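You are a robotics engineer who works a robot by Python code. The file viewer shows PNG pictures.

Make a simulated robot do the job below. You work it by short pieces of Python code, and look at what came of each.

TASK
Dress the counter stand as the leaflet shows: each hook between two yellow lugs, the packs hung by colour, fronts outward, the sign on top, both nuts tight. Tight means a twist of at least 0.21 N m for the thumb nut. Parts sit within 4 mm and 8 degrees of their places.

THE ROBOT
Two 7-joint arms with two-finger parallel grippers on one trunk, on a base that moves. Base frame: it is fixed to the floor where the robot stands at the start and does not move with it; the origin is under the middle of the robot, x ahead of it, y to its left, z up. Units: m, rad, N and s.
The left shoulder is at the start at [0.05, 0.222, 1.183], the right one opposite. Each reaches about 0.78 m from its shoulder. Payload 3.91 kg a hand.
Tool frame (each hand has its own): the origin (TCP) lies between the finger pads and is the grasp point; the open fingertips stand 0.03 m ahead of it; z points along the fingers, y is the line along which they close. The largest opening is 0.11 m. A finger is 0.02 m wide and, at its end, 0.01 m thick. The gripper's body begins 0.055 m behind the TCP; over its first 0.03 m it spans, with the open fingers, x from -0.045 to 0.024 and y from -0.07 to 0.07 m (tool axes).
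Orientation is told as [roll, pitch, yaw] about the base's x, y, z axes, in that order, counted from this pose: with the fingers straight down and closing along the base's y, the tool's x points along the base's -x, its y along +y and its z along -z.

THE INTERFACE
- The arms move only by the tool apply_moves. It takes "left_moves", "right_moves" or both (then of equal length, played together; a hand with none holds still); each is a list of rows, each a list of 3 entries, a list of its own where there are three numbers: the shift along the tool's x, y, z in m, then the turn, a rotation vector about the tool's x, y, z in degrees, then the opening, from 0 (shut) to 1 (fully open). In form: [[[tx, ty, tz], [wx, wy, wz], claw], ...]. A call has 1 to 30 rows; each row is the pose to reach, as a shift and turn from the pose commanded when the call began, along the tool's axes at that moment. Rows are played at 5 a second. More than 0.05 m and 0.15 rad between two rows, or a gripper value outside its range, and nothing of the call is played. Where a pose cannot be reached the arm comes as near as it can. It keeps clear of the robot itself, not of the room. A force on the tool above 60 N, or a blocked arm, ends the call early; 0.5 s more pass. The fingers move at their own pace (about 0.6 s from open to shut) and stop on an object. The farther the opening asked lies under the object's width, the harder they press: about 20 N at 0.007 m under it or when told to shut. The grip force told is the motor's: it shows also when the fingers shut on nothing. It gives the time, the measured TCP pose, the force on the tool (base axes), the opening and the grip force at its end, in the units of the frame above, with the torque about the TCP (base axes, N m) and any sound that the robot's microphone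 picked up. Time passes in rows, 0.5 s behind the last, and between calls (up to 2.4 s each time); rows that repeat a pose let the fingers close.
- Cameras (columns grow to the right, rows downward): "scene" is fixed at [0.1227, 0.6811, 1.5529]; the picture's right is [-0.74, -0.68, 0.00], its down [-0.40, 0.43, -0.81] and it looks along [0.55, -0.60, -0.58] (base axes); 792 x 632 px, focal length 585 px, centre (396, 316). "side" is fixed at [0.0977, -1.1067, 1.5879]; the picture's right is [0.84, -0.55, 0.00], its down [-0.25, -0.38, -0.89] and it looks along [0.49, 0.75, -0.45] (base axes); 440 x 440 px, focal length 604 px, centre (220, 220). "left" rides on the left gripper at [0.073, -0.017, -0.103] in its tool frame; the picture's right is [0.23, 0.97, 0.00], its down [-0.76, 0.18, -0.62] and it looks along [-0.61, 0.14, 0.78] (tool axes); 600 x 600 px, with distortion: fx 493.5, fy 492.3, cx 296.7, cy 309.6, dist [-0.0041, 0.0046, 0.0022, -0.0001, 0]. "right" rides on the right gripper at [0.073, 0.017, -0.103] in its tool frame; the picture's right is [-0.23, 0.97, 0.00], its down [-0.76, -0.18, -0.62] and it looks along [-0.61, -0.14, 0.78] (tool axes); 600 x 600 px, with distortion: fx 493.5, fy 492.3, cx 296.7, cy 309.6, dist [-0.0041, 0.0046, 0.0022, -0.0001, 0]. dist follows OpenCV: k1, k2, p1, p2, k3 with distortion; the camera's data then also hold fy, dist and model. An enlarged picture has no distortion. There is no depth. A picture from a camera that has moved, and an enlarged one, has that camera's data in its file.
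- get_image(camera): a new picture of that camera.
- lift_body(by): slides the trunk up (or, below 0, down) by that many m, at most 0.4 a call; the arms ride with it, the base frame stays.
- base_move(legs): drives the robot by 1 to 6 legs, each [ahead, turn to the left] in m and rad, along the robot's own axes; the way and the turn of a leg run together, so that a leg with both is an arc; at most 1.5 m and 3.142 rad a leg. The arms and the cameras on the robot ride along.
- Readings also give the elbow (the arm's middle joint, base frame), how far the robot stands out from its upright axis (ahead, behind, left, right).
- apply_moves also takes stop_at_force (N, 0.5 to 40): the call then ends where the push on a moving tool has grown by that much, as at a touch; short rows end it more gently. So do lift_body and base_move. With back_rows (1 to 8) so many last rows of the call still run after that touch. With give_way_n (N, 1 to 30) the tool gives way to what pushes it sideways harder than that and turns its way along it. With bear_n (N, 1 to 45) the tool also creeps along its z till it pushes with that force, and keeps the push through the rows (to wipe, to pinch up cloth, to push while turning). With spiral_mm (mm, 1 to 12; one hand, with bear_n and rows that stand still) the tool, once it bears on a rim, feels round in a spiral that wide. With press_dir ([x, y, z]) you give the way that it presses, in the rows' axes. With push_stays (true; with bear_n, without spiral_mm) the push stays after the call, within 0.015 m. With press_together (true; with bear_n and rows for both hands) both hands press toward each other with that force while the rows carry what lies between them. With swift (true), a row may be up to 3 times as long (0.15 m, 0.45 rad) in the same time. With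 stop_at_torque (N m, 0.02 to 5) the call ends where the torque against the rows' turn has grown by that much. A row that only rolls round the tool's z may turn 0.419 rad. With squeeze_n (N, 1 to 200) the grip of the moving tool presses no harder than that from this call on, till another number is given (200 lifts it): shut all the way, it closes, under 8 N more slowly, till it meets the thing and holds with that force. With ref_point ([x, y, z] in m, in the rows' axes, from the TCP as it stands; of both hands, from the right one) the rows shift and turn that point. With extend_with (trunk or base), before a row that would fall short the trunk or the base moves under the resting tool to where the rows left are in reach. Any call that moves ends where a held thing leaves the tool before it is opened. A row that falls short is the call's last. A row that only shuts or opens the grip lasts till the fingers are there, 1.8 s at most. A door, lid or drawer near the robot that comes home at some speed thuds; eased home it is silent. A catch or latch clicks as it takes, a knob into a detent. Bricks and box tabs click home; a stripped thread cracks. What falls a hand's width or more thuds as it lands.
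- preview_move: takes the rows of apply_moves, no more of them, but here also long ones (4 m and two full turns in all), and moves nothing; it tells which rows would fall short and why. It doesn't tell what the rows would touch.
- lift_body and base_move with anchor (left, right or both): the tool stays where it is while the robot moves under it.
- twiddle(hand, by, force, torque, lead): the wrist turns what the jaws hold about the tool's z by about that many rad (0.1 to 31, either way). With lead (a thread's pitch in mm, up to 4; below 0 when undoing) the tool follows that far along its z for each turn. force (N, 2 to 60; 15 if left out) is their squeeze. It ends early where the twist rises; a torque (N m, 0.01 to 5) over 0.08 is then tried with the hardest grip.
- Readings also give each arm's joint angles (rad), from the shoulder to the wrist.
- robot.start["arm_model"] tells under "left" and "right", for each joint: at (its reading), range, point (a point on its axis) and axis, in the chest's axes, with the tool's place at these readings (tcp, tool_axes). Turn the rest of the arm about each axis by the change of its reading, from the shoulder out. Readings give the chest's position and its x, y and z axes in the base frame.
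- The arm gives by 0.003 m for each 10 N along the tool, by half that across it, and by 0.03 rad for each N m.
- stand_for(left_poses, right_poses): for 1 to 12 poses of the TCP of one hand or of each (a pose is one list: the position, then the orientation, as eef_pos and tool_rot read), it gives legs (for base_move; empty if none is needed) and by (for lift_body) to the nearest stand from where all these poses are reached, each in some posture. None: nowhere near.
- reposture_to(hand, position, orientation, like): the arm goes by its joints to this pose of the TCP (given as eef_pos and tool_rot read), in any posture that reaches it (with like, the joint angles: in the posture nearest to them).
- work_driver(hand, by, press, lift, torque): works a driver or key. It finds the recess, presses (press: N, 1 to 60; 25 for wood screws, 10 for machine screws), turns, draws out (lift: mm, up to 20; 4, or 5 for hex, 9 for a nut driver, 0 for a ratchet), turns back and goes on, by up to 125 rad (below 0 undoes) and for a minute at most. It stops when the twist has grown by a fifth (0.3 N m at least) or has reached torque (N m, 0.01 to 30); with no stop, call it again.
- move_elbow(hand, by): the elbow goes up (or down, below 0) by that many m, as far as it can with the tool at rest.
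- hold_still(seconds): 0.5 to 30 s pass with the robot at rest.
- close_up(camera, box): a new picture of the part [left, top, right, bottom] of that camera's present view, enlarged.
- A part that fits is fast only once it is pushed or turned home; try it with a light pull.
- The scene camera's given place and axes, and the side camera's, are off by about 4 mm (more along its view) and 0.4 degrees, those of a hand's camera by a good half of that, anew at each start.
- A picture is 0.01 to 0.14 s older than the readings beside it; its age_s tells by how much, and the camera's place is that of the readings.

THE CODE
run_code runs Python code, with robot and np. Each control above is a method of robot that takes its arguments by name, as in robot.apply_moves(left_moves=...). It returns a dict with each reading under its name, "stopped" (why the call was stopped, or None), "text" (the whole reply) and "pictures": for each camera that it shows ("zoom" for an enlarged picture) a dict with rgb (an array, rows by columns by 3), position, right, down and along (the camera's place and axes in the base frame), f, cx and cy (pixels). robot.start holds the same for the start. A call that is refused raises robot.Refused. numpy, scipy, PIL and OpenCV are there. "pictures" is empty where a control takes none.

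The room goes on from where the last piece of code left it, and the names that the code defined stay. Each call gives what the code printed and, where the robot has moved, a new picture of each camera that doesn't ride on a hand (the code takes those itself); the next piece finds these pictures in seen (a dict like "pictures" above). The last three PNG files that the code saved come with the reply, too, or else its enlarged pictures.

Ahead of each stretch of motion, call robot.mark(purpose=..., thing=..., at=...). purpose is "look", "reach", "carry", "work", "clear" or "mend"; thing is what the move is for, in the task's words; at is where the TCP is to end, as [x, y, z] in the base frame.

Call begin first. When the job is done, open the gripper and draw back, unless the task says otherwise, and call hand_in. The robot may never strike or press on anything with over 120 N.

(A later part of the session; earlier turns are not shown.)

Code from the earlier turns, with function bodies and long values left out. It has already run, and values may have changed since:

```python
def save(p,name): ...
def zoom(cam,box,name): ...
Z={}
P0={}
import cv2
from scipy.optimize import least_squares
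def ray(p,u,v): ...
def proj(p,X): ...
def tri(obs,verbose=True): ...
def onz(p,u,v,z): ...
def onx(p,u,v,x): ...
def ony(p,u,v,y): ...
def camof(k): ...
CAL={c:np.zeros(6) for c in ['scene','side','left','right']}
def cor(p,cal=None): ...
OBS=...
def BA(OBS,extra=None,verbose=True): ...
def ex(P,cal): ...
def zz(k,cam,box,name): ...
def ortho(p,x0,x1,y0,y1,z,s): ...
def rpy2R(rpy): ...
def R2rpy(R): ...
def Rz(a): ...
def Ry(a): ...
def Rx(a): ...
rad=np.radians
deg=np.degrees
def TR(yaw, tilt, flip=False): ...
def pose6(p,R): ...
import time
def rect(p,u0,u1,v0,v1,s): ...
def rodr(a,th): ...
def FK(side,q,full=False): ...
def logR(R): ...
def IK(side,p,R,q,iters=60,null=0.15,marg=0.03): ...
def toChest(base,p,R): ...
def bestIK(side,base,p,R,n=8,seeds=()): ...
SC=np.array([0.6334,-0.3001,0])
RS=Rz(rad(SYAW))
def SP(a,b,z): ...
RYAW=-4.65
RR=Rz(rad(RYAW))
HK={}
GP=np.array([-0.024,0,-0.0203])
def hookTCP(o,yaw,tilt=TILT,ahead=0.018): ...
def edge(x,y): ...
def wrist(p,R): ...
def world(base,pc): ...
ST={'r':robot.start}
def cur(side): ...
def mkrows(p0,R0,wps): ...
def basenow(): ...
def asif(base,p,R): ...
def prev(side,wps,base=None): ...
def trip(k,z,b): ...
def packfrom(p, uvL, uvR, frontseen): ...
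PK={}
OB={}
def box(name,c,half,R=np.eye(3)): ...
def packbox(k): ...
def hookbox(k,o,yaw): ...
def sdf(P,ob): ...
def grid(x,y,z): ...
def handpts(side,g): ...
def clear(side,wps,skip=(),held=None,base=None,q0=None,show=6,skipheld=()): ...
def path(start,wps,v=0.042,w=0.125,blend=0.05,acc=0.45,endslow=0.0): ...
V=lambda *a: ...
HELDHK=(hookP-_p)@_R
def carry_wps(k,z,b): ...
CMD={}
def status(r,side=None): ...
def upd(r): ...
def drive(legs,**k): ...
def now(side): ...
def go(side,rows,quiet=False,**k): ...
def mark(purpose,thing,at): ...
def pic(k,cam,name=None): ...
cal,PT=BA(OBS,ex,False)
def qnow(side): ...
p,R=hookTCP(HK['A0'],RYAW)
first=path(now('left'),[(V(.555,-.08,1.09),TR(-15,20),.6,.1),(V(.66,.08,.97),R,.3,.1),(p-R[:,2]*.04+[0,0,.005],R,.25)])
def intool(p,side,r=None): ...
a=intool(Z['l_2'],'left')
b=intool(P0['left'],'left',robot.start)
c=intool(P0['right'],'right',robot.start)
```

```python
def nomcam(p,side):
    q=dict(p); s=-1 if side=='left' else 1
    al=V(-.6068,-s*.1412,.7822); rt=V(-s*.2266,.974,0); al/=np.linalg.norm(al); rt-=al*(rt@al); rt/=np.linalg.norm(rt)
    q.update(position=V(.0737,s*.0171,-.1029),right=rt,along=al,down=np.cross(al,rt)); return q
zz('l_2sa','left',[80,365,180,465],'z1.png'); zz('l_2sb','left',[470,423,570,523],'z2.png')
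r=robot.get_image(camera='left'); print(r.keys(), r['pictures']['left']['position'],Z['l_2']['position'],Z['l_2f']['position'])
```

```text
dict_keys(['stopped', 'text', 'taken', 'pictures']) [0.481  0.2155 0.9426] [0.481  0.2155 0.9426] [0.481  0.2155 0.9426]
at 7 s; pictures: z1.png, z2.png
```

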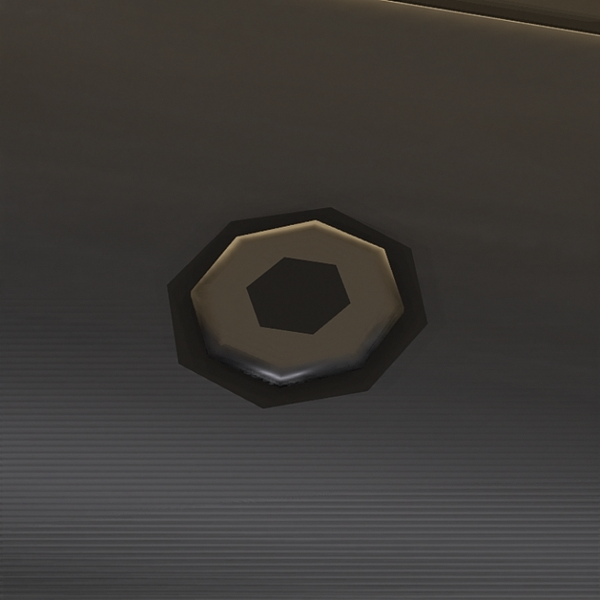

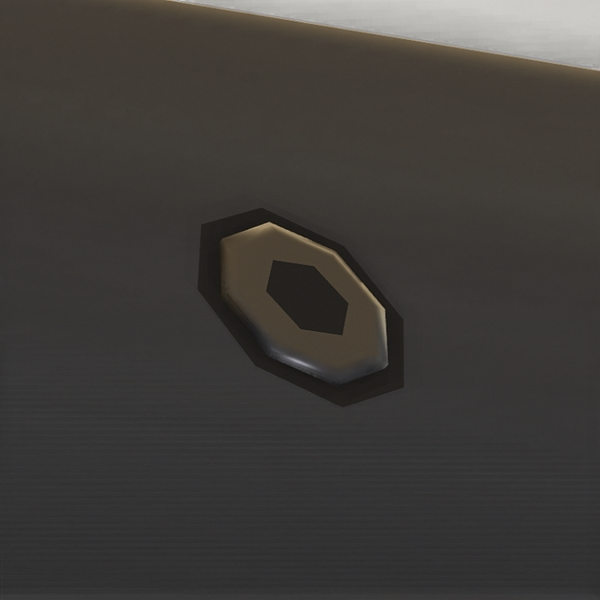

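```python
OBS['tipA0'].append(('l_2z',385,105)); OBS['A0root'].append(('l_2z',290,372)); OBS['A0topFP'].append(('l_2z',332,499))
OBS['tipB0'].append(('l_2f',204,319))
OBS['tipA1']=[('l_2',566,162),('d',600,377)]
OBS['tipB1'].append(('l_2',525,339)) if False else None
OBS['nutB']=[('l_2f',178,531),('s_red',708,160)]
OBS['signHL'].append(('l_2',116,268))
OBS['studRtip']=[('s_2U',600,101),('d_topR',316,250)]
for n,a_,b_ in [('lugU4',(245,320),(72,104)),('lugU5',(313,291),(114,141)),('lugU6',(429,243),(192,210)),('lugU7',(493,217),(239,253))]: OBS[n]=[('s_2U',)+a_,('d_topR',)+b_]
OBS['lugL6'].append(('s_2L',419,175)); OBS['lugL7'].append(('s_2L',479,145))
SYM=[('left',('l_2sa',298,296),('l_2sb',307,298),None)]
FING=[('left','l_2f',(181,82),(431,138),.0281),('left','l_1',(105,160),(478,243),.1096)]
def vkey(p): return (p['cam'],)+tuple(np.round(p['position'],4))
VIEW={}
def cor(p,cal=None,view=None):
    c=(cal or CAL)[p['cam']]
    v=(VIEW if view is None else view).get(vkey(p))
    if v is not None: c=c+v
    R=np.stack([p['right'],p['down'],p['along']],1)
    U,_,Vt=np.linalg.svd(R);R=U@Vt
    q=dict(p); q['position']=np.array(p['position'])+R@c[:3]
    R2=R@cv2.Rodrigues(np.array(c[3:],float))[0]
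    q['right'],q['down'],q['along']=R2[:,0],R2[:,1],R2[:,2]
    return q
def tcam(p,cal=None): return cor(nomcam(p,p['cam']),cal,{})
def BA2(verbose=True):
    names=list(OBS); cams=['scene','side','left','right']
    vk=sorted({vkey(Z[k]) for n in names for k,u,v in OBS[n] if Z[k]['cam'] in('left','right')})
    X0=np.array([tri([(cor(Z[k]),u,v) for k,u,v in OBS[n]],False) for n in names])
    nv=len(vk); ns=len(SYM)
    def unpack(x):
        cal={c:x[6*i:6*i+6] for i,c in enumerate(cams)}; view={k:x[24+6*i:30+6*i] for i,k in enumerate(vk)}
        o=24+6*nv; return cal,view,x[o:o+3],x[o+3:o+3+3*ns].reshape(-1,3),x[o+3+3*ns:].reshape(-1,3)
    def res(x):
        cal,view,f,sy,X=unpack(x); r=[]; cc={}
        for n,Xi in zip(names,X):
            for k,u,v in OBS[n]:
                if k not in cc: cc[k]=cor(Z[k],cal,view)
                r+=list((proj(cc[k],Xi)-[u,v])/1.2)
        for c in cams:
            s=1 if c in('scene','side') else 0.55
            r+=list(cal[c][:3]/(s*V(.003,.003,.005)))+list(cal[c][3:]/(s*rad(.3)))
        for k in vk: r+=list(view[k][:3]/.0005)+list(view[k][3:]/rad(.08))
        for (sd,A,B,_),S in zip(SYM,sy):
            r+=list((proj(tcam(Z[A[0]],cal),S*[1,-1,1])-A[1:])/3)+list((proj(tcam(Z[B[0]],cal),S)-B[1:])/3)
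        for sd,k,A,B,w in FING:
            c=tcam(Z[k],cal); r+=list((proj(c,V(f[0],-w/2-f[1],f[2]))-A)/2)+list((proj(c,V(f[0],w/2+f[1],f[2]))-B)/2)
        r+=list((f-[.0095,.0005,.03])/[.001,.0006,.0006])
        P=dict(zip(names,X)); r+=ex(P,cal)
        for row in 'UL':
            r+=[(P['lug%s%d'%(row,i)][2]-P['lug%s0'%row][2])/.0003 for i in range(1,8)]
        for i in range(8): r+=list((P['lugU%d'%i]-P['lugL%d'%i])[:2]/.0003)
        return np.array(r)
    x0=np.concatenate([CAL[c] for c in cams]+[np.zeros(6*nv),[.0095,.0005,.03]]+[[.024,.025,-.06]]*ns+[X0.ravel()])
    s=least_squares(res,x0,x_scale=0.001,loss='soft_l1',f_scale=2,max_nfev=25)
    cal,view,f,sy,X=unpack(s.x); P=dict(zip(names,X))
    if verbose:
        for c in cams: print(c,cal[c][:3]*1000,deg(cal[c][3:]))
        for k in vk: print(k,view[k][:3]*1000,deg(view[k][3:]))
        print('finger',f,'sym',sy)
        for n in names:
            e=[np.round(proj(cor(Z[k],cal,view),P[n])-[u,v],1).tolist() for k,u,v in OBS[n]]
            if np.abs(e).max()>2.5: print(n,e)
        for sd,k,A,B,w in FING:
            c=tcam(Z[k],cal); print(proj(c,V(f[0],-w/2-f[1],f[2]))-A,proj(c,V(f[0],w/2+f[1],f[2]))-B)
    return cal,view,P
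t0=time.time(); cal,view,P=BA2(); print(time.time()-t0)
for n in P:
    if n[:3] in('lug','stu','tip','A0r','A0t','nut','sig','yBo'): print(n,P[n],(RS.T@(P[n]-SC)*1000).round(1) if n[:3] in('lug','stu') else '')
```

```text
scene [ 2.6515  2.4558 -4.7146] [0.0585 0.1802 0.0933]
side [-2.3016 -1.614   1.2109] [-0.1017  0.2151 -0.0171]
left [-0.1132  0.4256  1.3103] [ 0.1355  0.2105 -0.2348]
right [-1.4796  0.3173  3.3034] [-0.0435 -0.0193  0.019 ]
('left', np.float64(0.3291), np.float64(-0.0268), np.float64(1.3309)) [0.1672 0.0856 0.2053] [ 0.0105  0.0552 -0.0651]
('left', np.float64(0.3472), np.float64(-0.2696), np.float64(1.3305)) [ 0.0321  0.1729 -0.2143] [-0.008  -0.0006  0.1028]
('left', np.float64(0.481), np.float64(0.2155), np.float64(0.9426)) [-0.1342 -0.1648 -0.0456] [ 0.0166 -0.0025 -0.017 ]
('right', np.float64(0.273), np.float64(-0.2928), np.float64(1.2882)) [-0.1249  0.029   0.094 ] [-0.0102 -0.0045  0.0045]
finger [0.0096 0.001  0.0298] sym [[ 0.0234  0.0255 -0.0642]]
b2TabR [[-0.9, -2.0], [-1.5, 4.2]]
r1TabR [[-0.6, -0.5], [-0.4, 3.3]]
[-0.5599  0.3947] [-0.4852 -0.8417]
[1.4749 1.284 ] [ 0.8401 -0.5465]
29.829445123672485
studLtip [ 0.6532 -0.1407  1.1229] [   1.2  160.7 1122.9]
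lugU0 [ 0.6483 -0.1791  1.1029] [   0.8  122.  1102.9]
lugU1 [ 0.6455 -0.2049  1.1029] [   1.    96.  1102.9]
lugU2 [ 0.6401 -0.2506  1.1029] [   0.9   50.  1102.9]
lugU3 [ 0.6375 -0.276   1.1028] [   1.3   24.4 1102.8]
lugL0 [ 0.6483 -0.1791  0.963 ] [  0.8 121.9 963. ]
lugL1 [ 0.6454 -0.2048  0.9631] [  0.9  96.  963.1]
lugL2 [ 0.64   -0.2506  0.9629] [  0.8  50.  962.9]
tipA0 [0.5861 0.2236 0.8363] 
tipB0 [0.716  0.2133 0.8364] 
tipB1 [0.7219 0.2882 0.8364] 
tipB2 [0.7275 0.3629 0.8364] 
tipB3 [0.7342 0.4377 0.8364] 
nutA [0.8494 0.3914 0.8226] 
signHL [0.7748 0.1198 0.8116] 
signHR [ 0.7492 -0.1994  0.8117] 
signFL [0.762  0.1354 0.8119] 
signFR [ 0.734  -0.2133  0.8113] 
signTR [ 0.7506 -0.1589  0.8713] 
signTL [0.7697 0.0792 0.8712] 
yBotP [0.4824 0.0187 0.8091] 
yBotM [ 0.4836 -0.0326  0.8093] 
lugL3 [ 0.6372 -0.2762  0.9629] [  1.   24.2 962.9]
lugL4 [ 0.6319 -0.3222  0.963 ] [  1.1 -22.1 963. ]
lugL5 [ 0.6289 -0.348   0.963 ] [  1.1 -48.1 963. ]
lugL6 [ 0.6237 -0.3935  0.963 ] [  1.2 -93.9 963. ]
lugL7 [ 0.6208 -0.4196  0.9629] [   1.3 -120.1  962.9]
A0root [0.6492 0.2186 0.8308] 
A0topFP [0.6506 0.2282 0.8516] 
tipA1 [0.5917 0.2982 0.8367] 
nutB [0.9436 0.214  0.8229] 
studRtip [ 0.6164 -0.4579  1.1227] [   1.4 -158.7 1122.7]
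lugU4 [ 0.632  -0.3223  1.103 ] [   1.2  -22.2 1103. ]
lugU5 [ 0.629  -0.3481  1.103 ] [   1.2  -48.2 1103. ]
lugU6 [ 0.6237 -0.3936  1.103 ] [   1.2  -94.  1103. ]
lugU7 [ 0.6207 -0.4197  1.1028] [   1.3 -120.2 1102.8]
at 7 s; pictures: none, as the robot has not moved
```

```python
CAL.update(cal); VIEW.update(view); PT=P
SC=V(.6346,-.2993,0); SYAW=-6.56; RS=Rz(rad(SYAW)); ZU=1.099; ZL=.959; ZT=.8092; ZTAB=.9025
for i in range(4):
    HK['B%d'%i]=np.r_[PT['tipB%d'%i][:2],.8516]+RR@V(.0643,0,0)
for i,(u,v) in enumerate([(720,295),(600,377),(469,467),(323,566)]):
    HK['A%d'%i]=np.r_[onz(cor(Z['d']),u,v,.8364)[:2],.8516]+RR@V(.0643,0,0)
print(HK)
for k in HK: hookbox(k,HK[k],RYAW)
OB['table']=(OB['table'][0]-[0,0,.0018],)+OB['table'][1:]
for n in ['plate','postL','postR','studL','studR','barU','barL']: OB[n]=(OB[n][0]+[.0012,.0008,-.001],)+OB[n][1:]
def offs(side):
    p,R=cur(side); pc,Rc,_=now(side); return p-pc,R@Rc.T
p,R=hookTCP(HK['A0'],RYAW); dp,dR=offs('left')
tgt=p-dp*0.7
rows=path(now('left'),[(tgt,R,.2)],v=.02)+[(tgt,R,0)]
r=go('left',rows)
pic('l_3','left','left.png'); zz('d_3','side',[70,195,143,268],'z1.png');
```

```text
{'A0': array([0.6499, 0.218 , 0.8516]), 'B0': array([0.7801, 0.2081, 0.8516]), 'A1': array([0.656 , 0.2928, 0.8516]), 'B1': array([0.786 , 0.283 , 0.8516]), 'A2': array([0.6618, 0.3675, 0.8516]), 'B2': array([0.7916, 0.3577, 0.8516]), 'A3': array([0.6683, 0.4428, 0.8516]), 'B3': array([0.7983, 0.4325, 0.8516])}
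left p[0.617, 0.2212, 0.8481] rpy[-0.23, -30.02, -4.58] F[0.3, 1.1, 0.0] T[0.04, 0.0, 0.01] w0.0032 g20.2 q[1.78, 2.23, -2.33, 2.14, -2.47, 0.79, -2.23] el[0.3169, 0.3919, 1.1342]
t8.7 stop=None base[0.1105, -0.039, -0.691] chestz 1.1822 {"left joints allow a turn about the tool's z of": [1.571, -5.585]}
   off mm [0.9 0.8 1.6] deg [-0.2  -0.01 -0.05]
at 9 s; pictures: scene, side, left.png, z1.png
```

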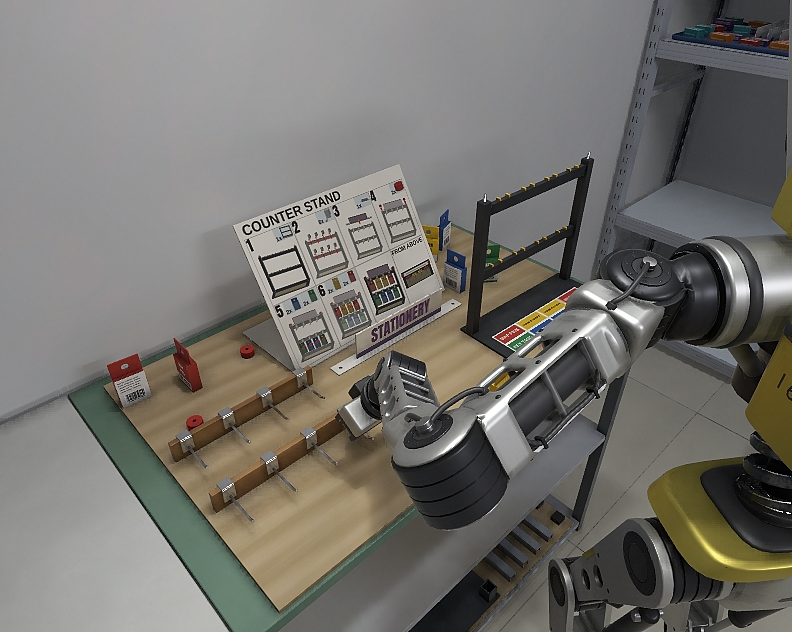

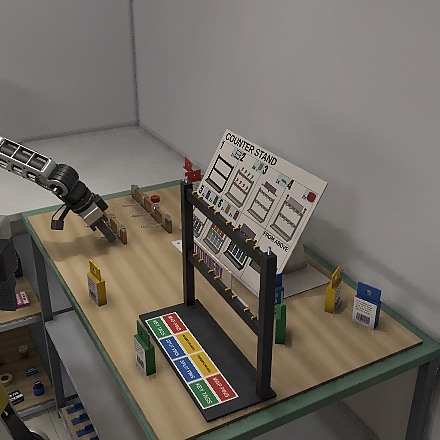

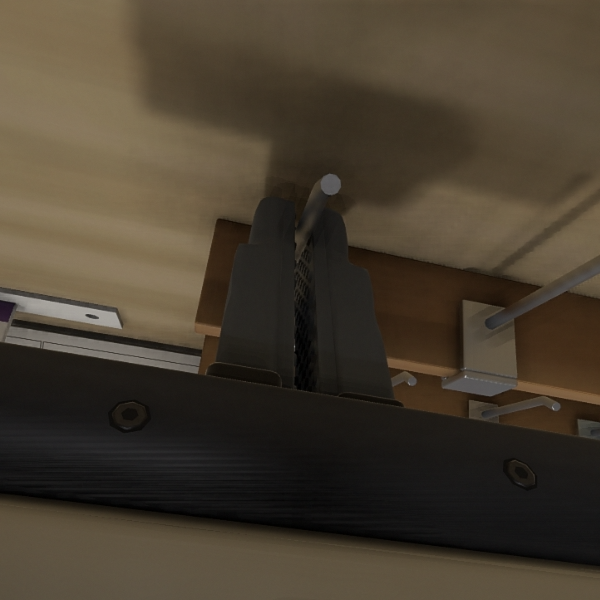

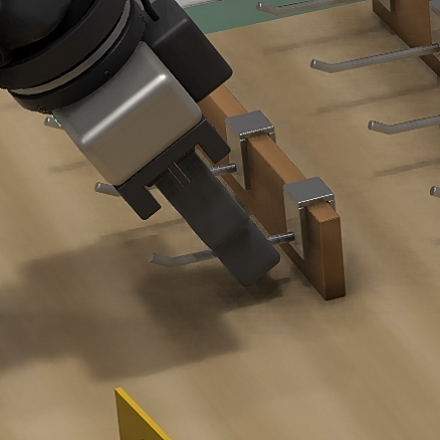

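```python
def hookcarry(k,z,b,front=.03,up=.02):
    p,R,g=now('left'); q,Q=hookTCP(SP(-.0085-front,b,z+.003+up),SYAW)
    zm=q[2]-.03 if z<1 else 1.03
    w=[(p+[0,0,.07],R,0,.03),(V(.66,.09,zm),R,0,.1),(V(.562,-.08,q[2]-.005),Q,0,.06)]
    if b<.1: w.append((hookTCP(SP(-.0085-.045,b+.04,z+.003+up),SYAW)[0],Q,0,.03))
    else: w.append((hookTCP(SP(-.0085-.05,b+.02,z+.003+up),SYAW)[0],Q,0,.03))
    rows=path(now('left'),[(p+[0,0,.012],R,0)],v=.01,acc=9)
    rows=rows[:1]+path(rows[0],w+[(q,Q,0)])
    for n in('hk'+k,'pr'+k): OB.pop(n,None)
    clear('left',rows,held=HELDHK,base=basenow(),q0=qnow('left'),skipheld=['rackA','rackB','table'])
    t=prev('left',rows)['text']; print(t)
    return rows,'every row' in t
rows,ok=hookcarry('A0',ZL,-.108)
if ok:
    mark('carry','hook',hookTCP(SP(-.0085,-.108,ZL+.003),SYAW)[0])
    r=go('left',rows); pic('l_4','left','left.png')
    def zat(k,cam,X,half,name,asp=None):
        u,v=proj(cor(P0[cam] if cam in('scene','side') else pic('_t',cam)),X)
        return zz(k,cam,[float(u-half),float(v-half),float(u+half),float(v+half)],name)
    zat('d_4','side',SP(-.03,-.108,ZL+.005),30,'z1.png'); zat('s_4','scene',SP(-.03,-.108,ZL+.005),45,'z2.png')
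```

```text
n=20 clear: finger-table 12@0, finger-rackA 12@0, held-barL 17@19, held-postR 33@19, held-postL 34@11, finger-barL 43@19
  ik err 0.0000 margin 0.10@9 [ 1.48  1.31 -1.71  2.42 -2.27  1.52 -1.39] end [ 1.6  -0.01 -1.77  1.12 -1.97  1.49 -1.38]
every row is in reach
left p[0.5491, -0.398, 0.9772] rpy[0.06, -30.02, -6.76] F[0.1, 0.3, 0.3] T[0.01, 0.05, 0.01] w0.0032 g20.3 q[1.63, -0.01, -1.82, 1.14, -1.93, 1.46, -1.36] el[0.5017, -0.1095, 1.1959]
t13.2 stop=None base[0.1105, -0.039, -0.691] chestz 1.1818 {"left joints allow a turn about the tool's z of": [1.571, -4.712]}
   off mm [-2.1  0.4 -0.1] deg [ 0.05 -0.03 -0.17]
at 13 s; pictures: scene, side, left.png, z1.png, z2.png
```

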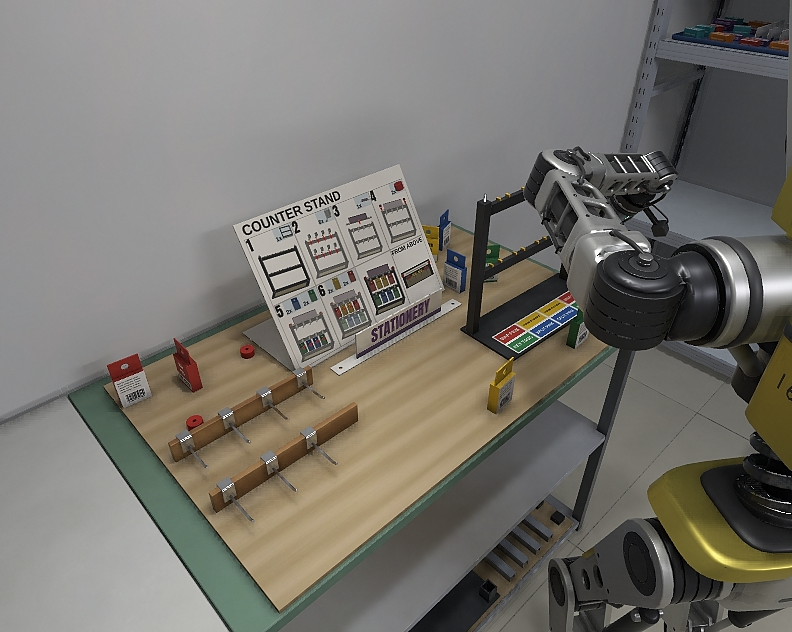

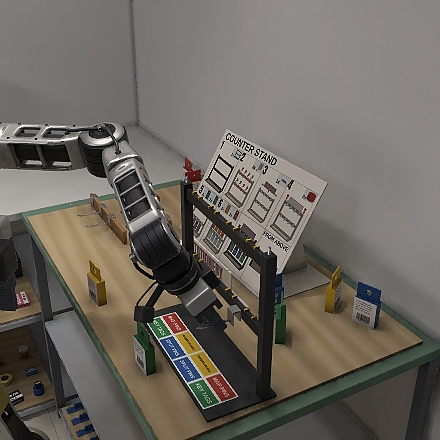

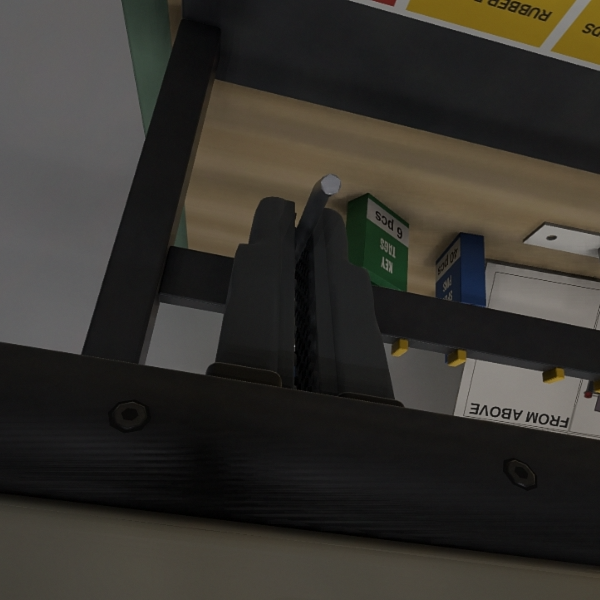

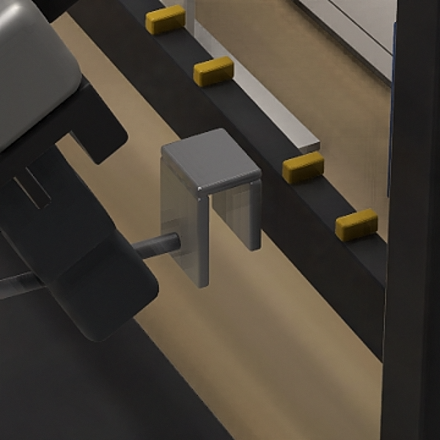

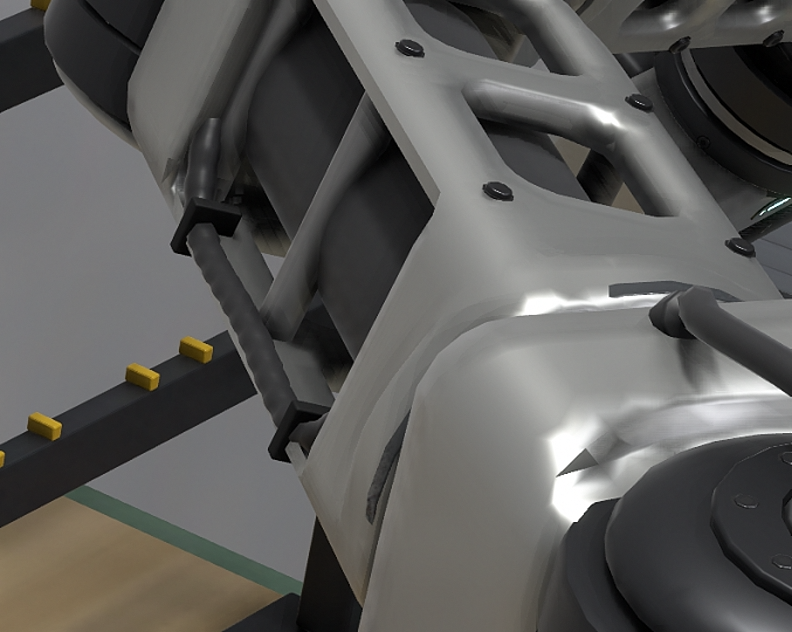

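```python
LUGB=[.121,.095,.049,.023,-.023,-.049,-.095,-.121]
LUGD=[.005,.002,.004]
def lugcorners(b,z): return np.array([SP(sa*LUGD[0],b+sb*LUGD[1],z+sz*LUGD[2]) for sa in(-1,1) for sb in(-1,1) for sz in(0,1)])
def hullc(uv):
    h=cv2.convexHull(uv.astype(np.float32)); m=cv2.moments(h); return V(m['m10']/m['m00'],m['m01']/m['m00']),m['m00'],h[:,0]
def ymask(p):
    im=np.asarray(p['rgb']).astype(float); R_,G_,B_=im[...,0],im[...,1],im[...,2]
    return ((np.minimum(R_,G_*1.25)-B_)/(R_+12)>.42)&(R_>35)&(G_>.6*R_)
def findlugs(k,zs,cam=None,verbose=True,tol=.15):
    p=Z[k]; c=cam or cor(p); m=ymask(p).astype(np.uint8); n,lab,stt,cen=cv2.connectedComponentsWithStats(m); out=[]
    for z in zs:
        for b in LUGB:
            uv=proj(c,lugcorners(b,z)); cc,area,h=hullc(uv)
            if uv.min()<2 or uv[:,0].max()>m.shape[1]-2 or uv[:,1].max()>m.shape[0]-2: continue
            d=np.linalg.norm(cen[1:]-cc,axis=1)+1e3*(stt[1:,4]<.3*area)
            if len(d)==0: continue
            j=d.argmin()
            if d[j]>1.2*np.sqrt(area): continue
            ar=stt[j+1,4]/area; o=cen[j+1]+.5
            if verbose: print('   lug',k,z,b,'d',(o-cc).round(1),'area %.2f'%ar)
            if abs(ar-1)<tol: out.append((k,b,z,o))
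    return out
zz('l_4z','left',[380,270,600,490],'z1.png')
zat('d_4b','side',SP(0,-.04,ZL+.01),36,'z2.png')
L=findlugs('l_4z',[ZL])+findlugs('l_4',[ZL])+findlugs('d_4',[ZL])+findlugs('d_4b',[ZL])
zz('l_4t','left',[280,135,380,235],'z3.png');
```

```text
lug l_4z 0.959 0.023 d [4.8 7.2] area 0.94
   lug l_4z 0.959 -0.023 d [3.5 7. ] area 0.94
   lug l_4z 0.959 -0.049 d [4.8 6.6] area 0.82
   lug l_4 0.959 0.023 d [3.5 2.9] area 0.72
   lug l_4 0.959 -0.023 d [2.3 2.7] area 0.86
   lug l_4 0.959 -0.049 d [2.  2.3] area 0.84
   lug d_4 0.959 -0.023 d [-1.4 -1.3] area 0.95
   lug d_4 0.959 -0.049 d [-1.9 -1.4] area 0.91
   lug d_4 0.959 -0.095 d [-1.2 -3.2] area 0.78
   lug d_4 0.959 -0.121 d [-1.6 -3.2] area 0.78
   lug d_4b 0.959 0.095 d [ 0.1 -1.3] area 0.96
   lug d_4b 0.959 0.023 d [ 8.2 -4.2] area 0.40
   lug d_4b 0.959 -0.023 d [-1.3 -1.2] area 0.95
   lug d_4b 0.959 -0.049 d [-1.5 -1.2] area 0.92
   lug d_4b 0.959 -0.095 d [-0.7 -2.9] area 0.76
   lug d_4b 0.959 -0.121 d [-1.6 -3.1] area 0.73
at 13 s; pictures: z1.png, z2.png, z3.png
```

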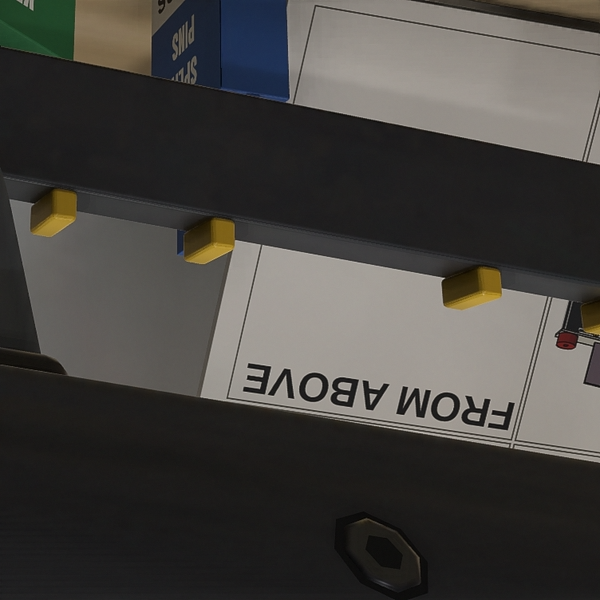

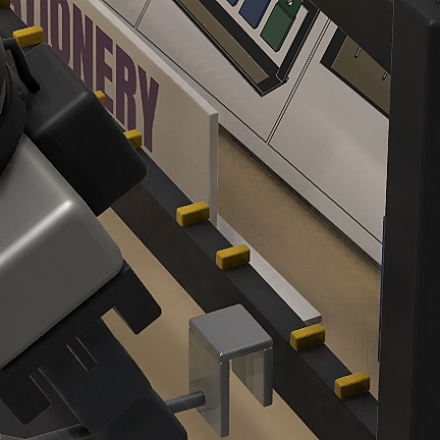

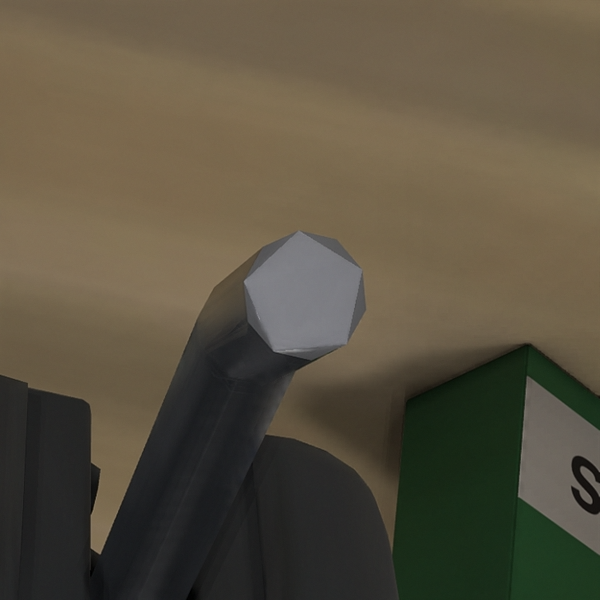

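```python
def ymask(p):
    im=cv2.GaussianBlur(np.asarray(p['rgb']).astype(float),(0,0),.7); R_,G_,B_=im[...,0],im[...,1],im[...,2]
    return ((R_-B_)/(R_+4)>.56)&(R_>24)&(G_>.58*R_)&(G_<.95*R_)
L=findlugs('l_4z',[ZL])+findlugs('d_4',[ZL])
HP=dict(tFP=V(0,.0097,0),tFM=V(0,-.0097,0),tBP=V(.0164,.0097,0),tBM=V(.0164,-.0097,0),bFM=V(.0003,-.0098,-.0289),bFP=V(.0003,.0098,-.0289),tip=V(-.0643,0,-.0152),root=V(-.0006,0,-.0208))
def pert(p,R,x): return p+R@x[:3],R@cv2.Rodrigues(np.array(x[3:6],float))[0]
def camat(k,p,R):
    c=tcam(Z[k]); q=dict(c); q['position']=p+R@c['position']
    for n in('right','down','along'): q[n]=R@c[n]
    return q
def toolfrompic(k):
    c=Z[k]; n=nomcam(c,c['cam']); A=np.stack([c['right'],c['down'],c['along']],1); B=np.stack([n['right'],n['down'],n['along']],1)
    U,_,Vt=np.linalg.svd(A@B.T); R=U@Vt; return np.array(c['position'])-R@n['position'],R
def toolest(side,k):
    p,R=cur(side); p2,R2=toolfrompic(k); return (p+p2)/2,R@cv2.Rodrigues(logR(R.T@R2)/2)[0]
def fithook(handk,lugs,pts,verbose=True):
    p0,R0_=toolest('left',handk); hp,hR=hookTCP(np.zeros(3),0); op=hR.T@(-hp); oR=hR.T
    def unp(x):
        p,R=pert(p0,R0_,x[:6]); dR=cv2.Rodrigues(x[9:12].copy())[0]
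        o=op+oR@(x[6:9]+GP-dR@GP); return p,R,p+R@o,R@oR@dR
    def res(x):
        p,R,o,Ro=unp(x); r=[]
        def C(k): return camat(k,p,R) if Z[k]['cam']=='left' else cor(Z[k])
        def sh(k): return x[12:14]*Z[k]['f'] if Z[k]['cam']=='side' else (x[14:16]*Z[k]['f'] if Z[k]['cam']=='scene' else 0)
        for k,b,z,uv in lugs:
            P_=lugcorners(b,z); c=C(k); m=P_.mean(0); cc0=HC[(k,b,z)]; r+=list((proj(c,m)+cc0+sh(k)-uv)/1.0)
        for k,n,u,v in pts: r+=list((proj(C(k),o+Ro@HP[n])+sh(k)-[u,v])/(1.2 if Z[k]['cam']!='left' else Z[k]['f']/1000))
        r+=list(x[:3]/.0008)+list(x[3:6]/rad(.15))+list(x[6:9]/[.0012,.0002,.0012])+list(x[9:12]/rad(V(1.5,1,.5)))+list(x[12:16]/.0006)
        return np.array(r)
    HC={}
    for k,b,z,uv in lugs:
        c=cor(Z[k]); P_=lugcorners(b,z); HC[(k,b,z)]=hullc(proj(c,P_))[0]-proj(c,P_.mean(0))
    s=least_squares(res,np.zeros(16),x_scale=.001,loss='soft_l1',f_scale=2); x=s.x
    p,R,o,Ro=unp(x); cov=np.linalg.inv(s.jac.T@s.jac)
    def f(x): 
        _,_,o,Ro=unp(x); return RS.T@(o+Ro@V(.0082,0,-.012)-SC)
    J=np.array([(f(x+1e-6*e)-f(x))/1e-6 for e in np.eye(16)]).T
    if verbose:
        print('res',np.round(res(x)[:-16],1)); print('tool d',(x[:3]*1000).round(1),deg(x[3:6]).round(2),'hook in grip',(x[6:9]*1000).round(1),deg(x[9:12]).round(1))
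        print('saddle mid (a,b,z)',(f(x)*1000).round(1),'+-',(np.sqrt(np.diag(J@cov@J.T))*1000).round(2),'hook rot vs stand',deg(logR(RS.T@Ro)).round(1))
    return p,R,o,Ro
fit=fithook('l_4',L,[('l_4t','tip',305,296),('d_4','tFP',161,150),('d_4','tFM',199,190),('d_4','tBP',222,128),('d_4','tBM',261,172),('d_4','bFM',200,288)])
```

```text
lug l_4z 0.959 0.023 d [4.4 6.1] area 0.94
   lug l_4z 0.959 -0.023 d [4.5 5.5] area 0.87
   lug l_4z 0.959 -0.049 d [5.7 5.6] area 0.76
   lug d_4 0.959 -0.023 d [-0.5 -0.4] area 0.94
   lug d_4 0.959 -0.049 d [-0.7 -0.4] area 0.92
   lug d_4 0.959 -0.095 d [-0.4 -0.8] area 0.90
   lug d_4 0.959 -0.121 d [-0.3 -0.8] area 0.89
res [ 0.1 -0.3 -0.1  0.5  0.  -0.1  0.3 -0.1 -0.   0.3 -0.2  0.3 -0.  -0.1 -0.2 -2.9  0.2  0.1  0.2  0.2  0.3 -0.6 -0.5  2.4]
tool d [ 0.3 -0.2  0.2] [-0.   -0.04 -0.03] hook in grip [ 0.4 -0.  -0.5] [ 0.1 -0.2  0. ]
saddle mid (a,b,z) [ -32.3 -107.6  969.9] +- [0.31 0.47 0.48] hook rot vs stand [ 0.1 -0.2 -0.1]
at 13 s; pictures: none, as the robot has not moved
```

```python
def shift(side,d,g=None,**k):
    p,R,g0=now(side); return (p+d,R,g0 if g is None else g)
def hookdelta(fit,b,ztop):
    p,R,o,Ro=fit; return SP(0,b,ztop-.012)-(o+Ro@V(.0082,0,-.012))
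d=hookdelta(fit,-.108,ZL+.003+.0225); print(d)
p,R,g=now('left')
rows=path((p,R,g),[(p+d*[.4,.4,1],R,0,.01),(p+d,R,0)],v=.012)
r=go('left',rows,stop_at_force=3)
pic('l_5','left'); zz('l_5z','left',[380,270,600,490],'z1.png'); zat('d_5','side',SP(-.015,-.1,ZL+.005),30,'z2.png');
```

```text
[ 0.032  -0.0041  0.0026]
left p[0.5824, -0.4019, 0.98] rpy[0.06, -30.02, -6.76] F[-1.1, -0.2, 0.5] T[0.0, 0.04, 0.02] w0.0032 g20.3 q[1.62, -0.01, -1.82, 1.02, -1.92, 1.42, -1.47] el[0.5008, -0.1042, 1.1931]
t15.1 stop=None base[0.1105, -0.039, -0.691] chestz 1.1818 {"left joints allow a turn about the tool's z of": [1.571, -4.712]}
   off mm [-0.9  0.6  0.1] deg [ 0.05 -0.03 -0.17]
at 15 s; pictures: scene, side, z1.png, z2.png
```

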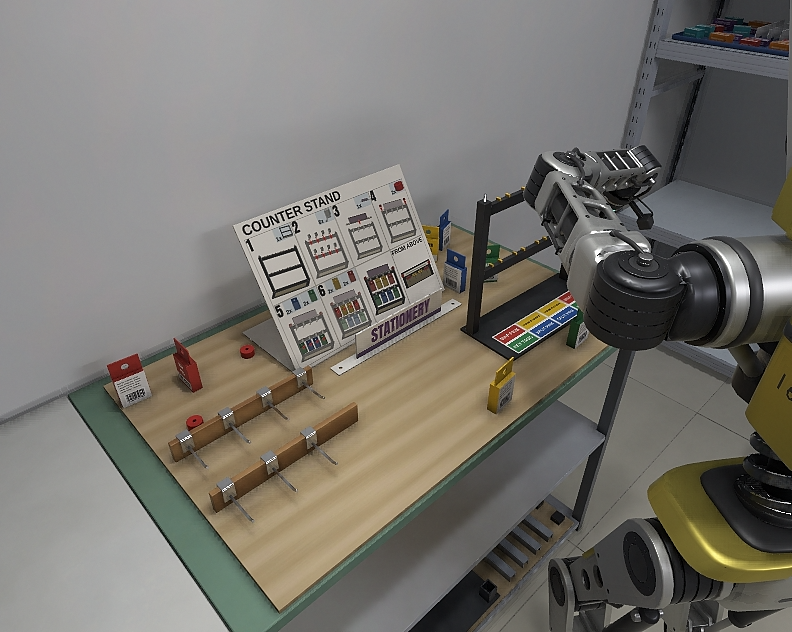

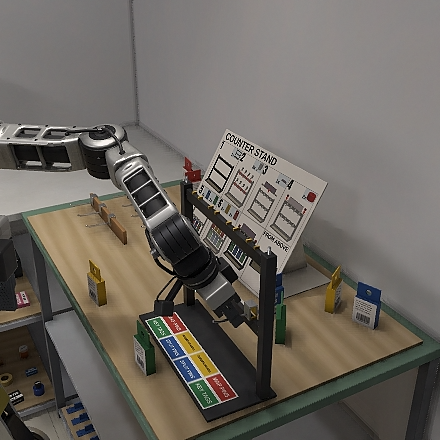

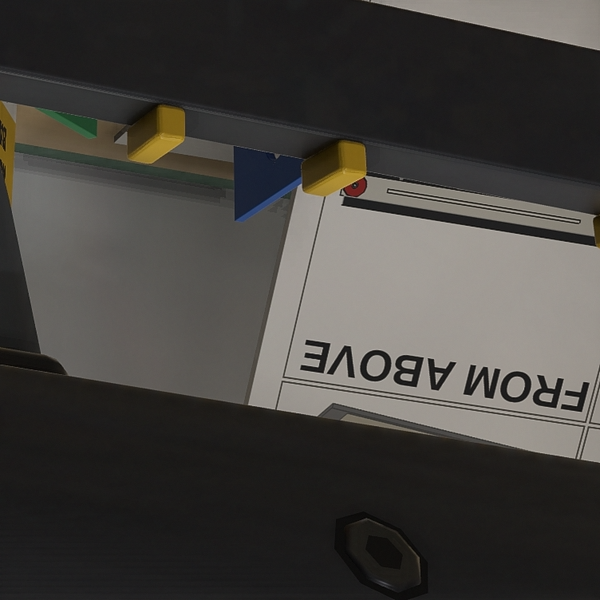

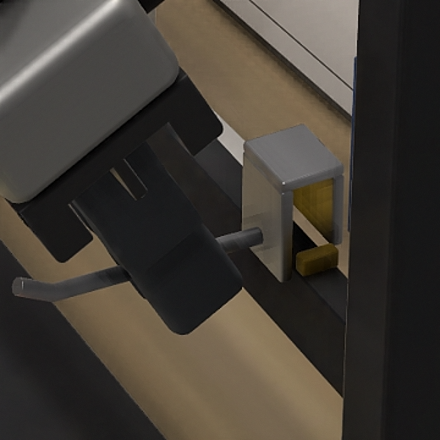

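```python
L=findlugs('l_5z',[ZL])+findlugs('d_5',[ZL])
fit=fithook('l_5',L,[('l_4t','tip',305,296),('d_5','tFP',243,145),('d_5','tFM',281,185),('d_5','tBP',303,123),('d_5','tBM',342,166),('d_5','bFM',282,282),('d_5','tip',20,286)])
```

```text
lug l_5z 0.959 -0.023 d [2.9 7.4] area 0.93
   lug l_5z 0.959 -0.049 d [5.  6.9] area 0.83
   lug d_5 0.959 -0.121 d [-0.3 -1. ] area 0.86
res [-0.1 -0.1 -0.1  0.3  0.1 -0.  -0.1 -3.2  1.5 -1.2 -0.1  0.7  1.2 -0.3 -1.   1.7 -1.1  1.1]
tool d [ 0.8 -0.2  0.7] [0.03 0.01 0.  ] hook in grip [-0.1 -0.  -0.4] [-0.   0.2  0.1]
saddle mid (a,b,z) [   0.1 -107.9  971.2] +- [0.41 0.49 0.51] hook rot vs stand [-0.   0.2 -0.1]
at 15 s; pictures: none, as the robot has not moved
```

```python
p,R,g=now('left'); z0=cur('left')[0][2]
rows=[(p+V(0,0,-dz),R,0) for dz in [.004,.008,.012,.016,.019,.0205,.022,.0235]]
r=go('left',rows,stop_at_force=3); print('drop',z0-cur('left')[0][2])
zat('d_6','side',SP(-.015,-.1,ZL+.005),30,'z2.png');
```

```text
left p[0.5805, -0.4009, 0.9646] rpy[0.17, -29.85, -6.82] F[-3.4, 1.2, -0.4] T[0.01, 0.06, 0.01] w0.0032 g20.4 q[1.6, -0.01, -1.83, 1.01, -1.94, 1.4, -1.46] el[0.5016, -0.1064, 1.1844]
t16.8 stop=stopped in row 6 (left hand): the force on the tool changed by as much as was asked; the commanded pose now lies on the row's line, as far along as the tool got base[0.1105, -0.039, -0.691] chestz 1.1818 {"left joints allow a turn about the tool's z of": [1.571, -4.712], 'stopped in row 6 (left hand)': "the force on the tool changed by as much as was asked; the commanded pose now lies on the row's line, as far along as the tool got"}
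   off mm [-2.8  1.6  8.2] deg [ 0.17  0.13 -0.17]
clock: 16.8
left_eef_pos: [0.5805, -0.4009, 0.9646]
left_tool_rot: [0.003, -0.521, -0.119]
left_ft_force: [-3.4, 1.2, -0.4]
left_wrist_torque: [0.01, 0.06, 0.01]
left_gripper_width: 0.0032
left_gripper_force: 20.4
left_joint angles: [1.597, -0.014, -1.834, 1.012, -1.936, 1.396, -1.459]
left_elbow: [0.5016, -0.1064, 1.1844]
right_eef_pos: [0.1785, -0.4991, 1.185]
right_tool_rot: [0.0, -0.002, -0.69]
right_ft_force: [-0.6, -0.1, -0.5]
right_wrist_torque: [-0.03, -0.01, 0.01]
right_gripper_width: 0.1099
right_gripper_force: 0.1
right_joint angles: [-0.162, 2.215, 0.485, 1.936, -0.885, 1.569, -2.562]
right_elbow: [-0.0999, -0.4519, 1.3631]
left joints allow a turn about the tool's z of: [1.571, -4.712]
trunk travel left (down, up): [-0.424, 0.058]
robot x, y, heading: [0.1105, -0.039, -0.691]
stands out: [0.62, 0.293, 0.293, 0.53]
chest position: [0.1091, -0.0388, 1.1818]
chest axes: [[0.7711, -0.6367, 0.0002], [0.6367, 0.7711, 0.0002], [-0.0003, 0.0, 1.0]]
stopped in row 6 (left hand): the force on the tool changed by as much as was asked; the commanded pose now lies on the row's line, as far along as the tool got
drop 0.01539999999999997
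at 17 s; pictures: scene, side, z2.png
```

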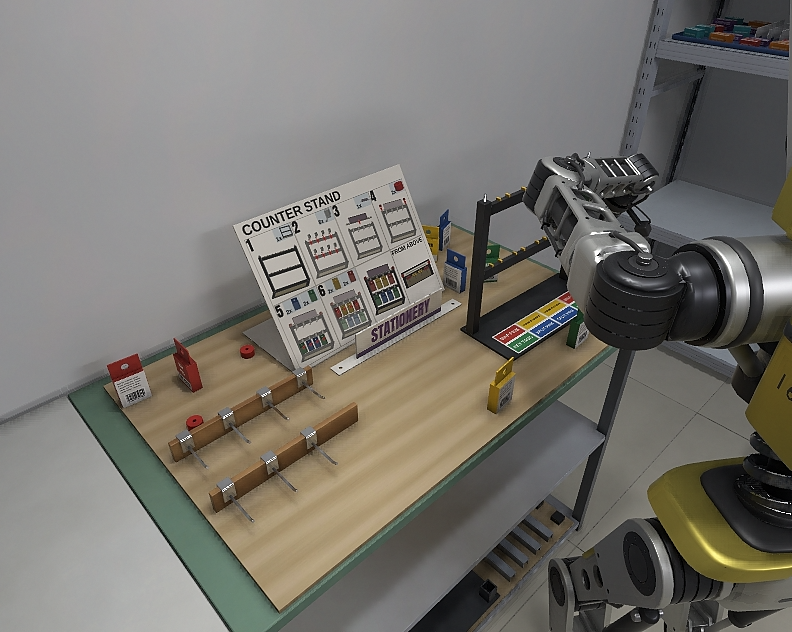

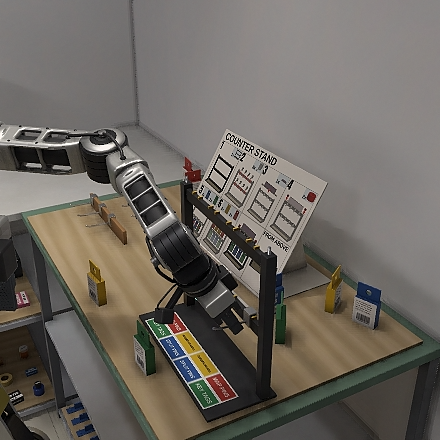

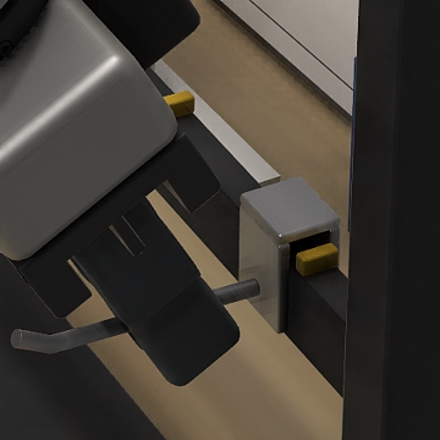

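```python
CMD['left']=(V(p[0],p[1],cur('left')[0][2]),R)
p,R,g=now('left'); back=RS@V(-.0013,0,0)
rows=[(p+back*.7+V(0,0,-.001),R,0)]+[(p+back+V(0,0,-dz),R,0) for dz in [.003,.005,.0065,.008]]
r=go('left',rows,stop_at_force=4,quiet=True); status(r,'left'); print('drop',z0-cur('left')[0][2])
zat('d_6','side',SP(-.015,-.1,ZL+.005),30,'z2.png');
```

```text
left p[0.5811, -0.4014, 0.9572] rpy[-0.06, -30.02, -6.7] F[-2.6, 1.4, 0.5] T[-0.01, 0.03, 0.04] w0.0032 g19.8 q[1.59, -0.02, -1.84, 1.01, -1.94, 1.39, -1.45] el[0.5019, -0.1062, 1.1825]
t18.0 stop=None base[0.1105, -0.039, -0.691] chestz 1.1818 {"left joints allow a turn about the tool's z of": [1.571, -4.712]}
drop 0.02279999999999993
at 18 s; pictures: scene, side, z2.png
```

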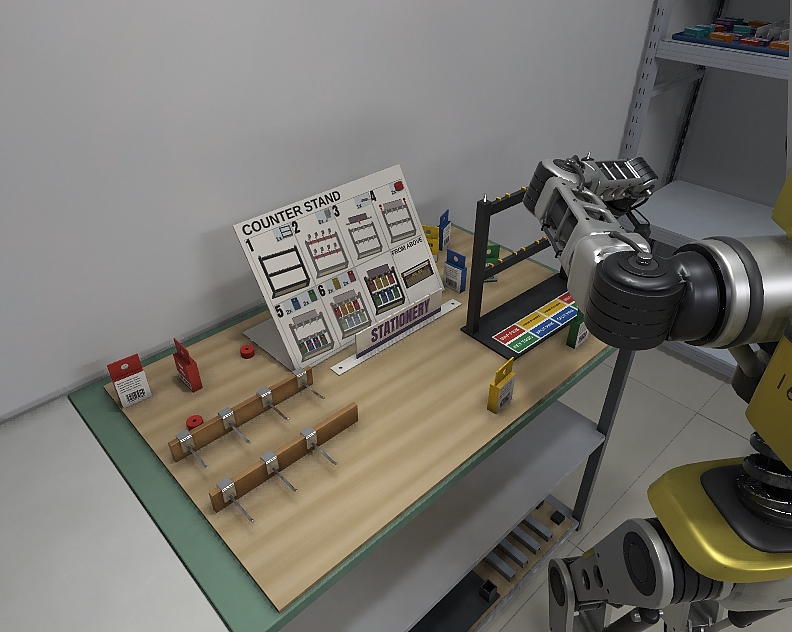

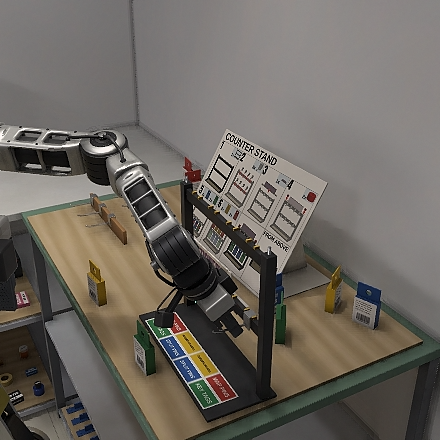

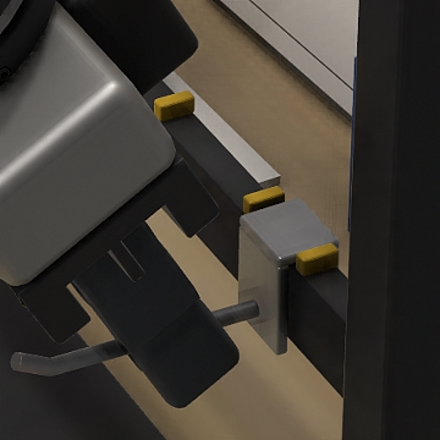

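```python
def hookfetch(k,zfrom,bfrom):
    p,R,g=now('left'); q,Q=hookTCP(HK[k],RYAW)
    hookbox('S%.3f_%.3f'%(zfrom,bfrom),SP(-.0082,bfrom,zfrom+.003),SYAW)
    up=p-R[:,2]*.045
    r1=[(p,R,.18)]+path((p,R,.18),[(up,R,.18)],v=.025,acc=9)[:1]
    w=[(up,R,.18,.02),(V(.562,-.08,up[2]),R,.2,.06),(V(.66,.09,.965 if zfrom<1 else 1.02),Q,.2,.1),(q-Q[:,2]*.06+V(0,0,.02),Q,.2,.04),(q-Q[:,2]*.02,Q,.2,.01),(q,Q,.2)]
    rows=path(r1[-1],w,endslow=.6)
    clear('left',r1+rows,base=basenow(),q0=qnow('left'))
    t=prev('left',r1+rows)['text']; print(t)
    return r1,rows+[(q,Q,0)],'every row' in t
def dofetch(k,zfrom,bfrom):
    r1,rows,ok=hookfetch(k,zfrom,bfrom)
    if not ok: return False
    mark('clear','hook',r1[-1][0]); go('left',r1[:1],quiet=True)
    mark('reach','hook',rows[-1][0]); r=go('left',r1[1:]+rows)
    return not r['stopped'] and abs(r['left_gripper_width']-.0032)<.001
ok=dofetch('A1',ZL,-.108); print(ok)
pic('l_7','left','left.png'); zat('d_7','side',SP(-.015,-.1,ZL),30,'z1.png'); zat('s_7','scene',SP(-.015,-.1,ZL),40,'z2.png');
```

```text
n=25 clear: finger-table 7@24, finger-prS0.959_-0.108 7@0, finger-hkS0.959_-0.108 9@0, finger-prA1 9@23, finger-hkA1 9@24, finger-rackA 12@24
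  ik err 0.0000 margin 0.09@11 [ 1.84  1.25 -1.99  2.43 -2.15  1.51 -1.33] end [ 1.32  2.16 -2.11  1.97 -2.34  0.41 -2.2 ]
every row is in reach
left p[0.6231, 0.2978, 0.8479] rpy[0.06, -30.02, -4.58] F[0.1, 0.1, 0.1] T[0.0, 0.01, 0.01] w0.0032 g19.8 q[1.47, 2.22, -2.15, 1.97, -2.24, 0.49, -2.38] el[0.3149, 0.3997, 1.1861]
t24.2 stop=None base[0.1105, -0.039, -0.691] chestz 1.1809 {"left joints allow a turn about the tool's z of": [1.396, -5.934]}
   off mm [0.  2.3 1. ] deg [ 0.05 -0.03  0.09]
True
at 24 s; pictures: scene, side, left.png, z1.png, z2.png
```

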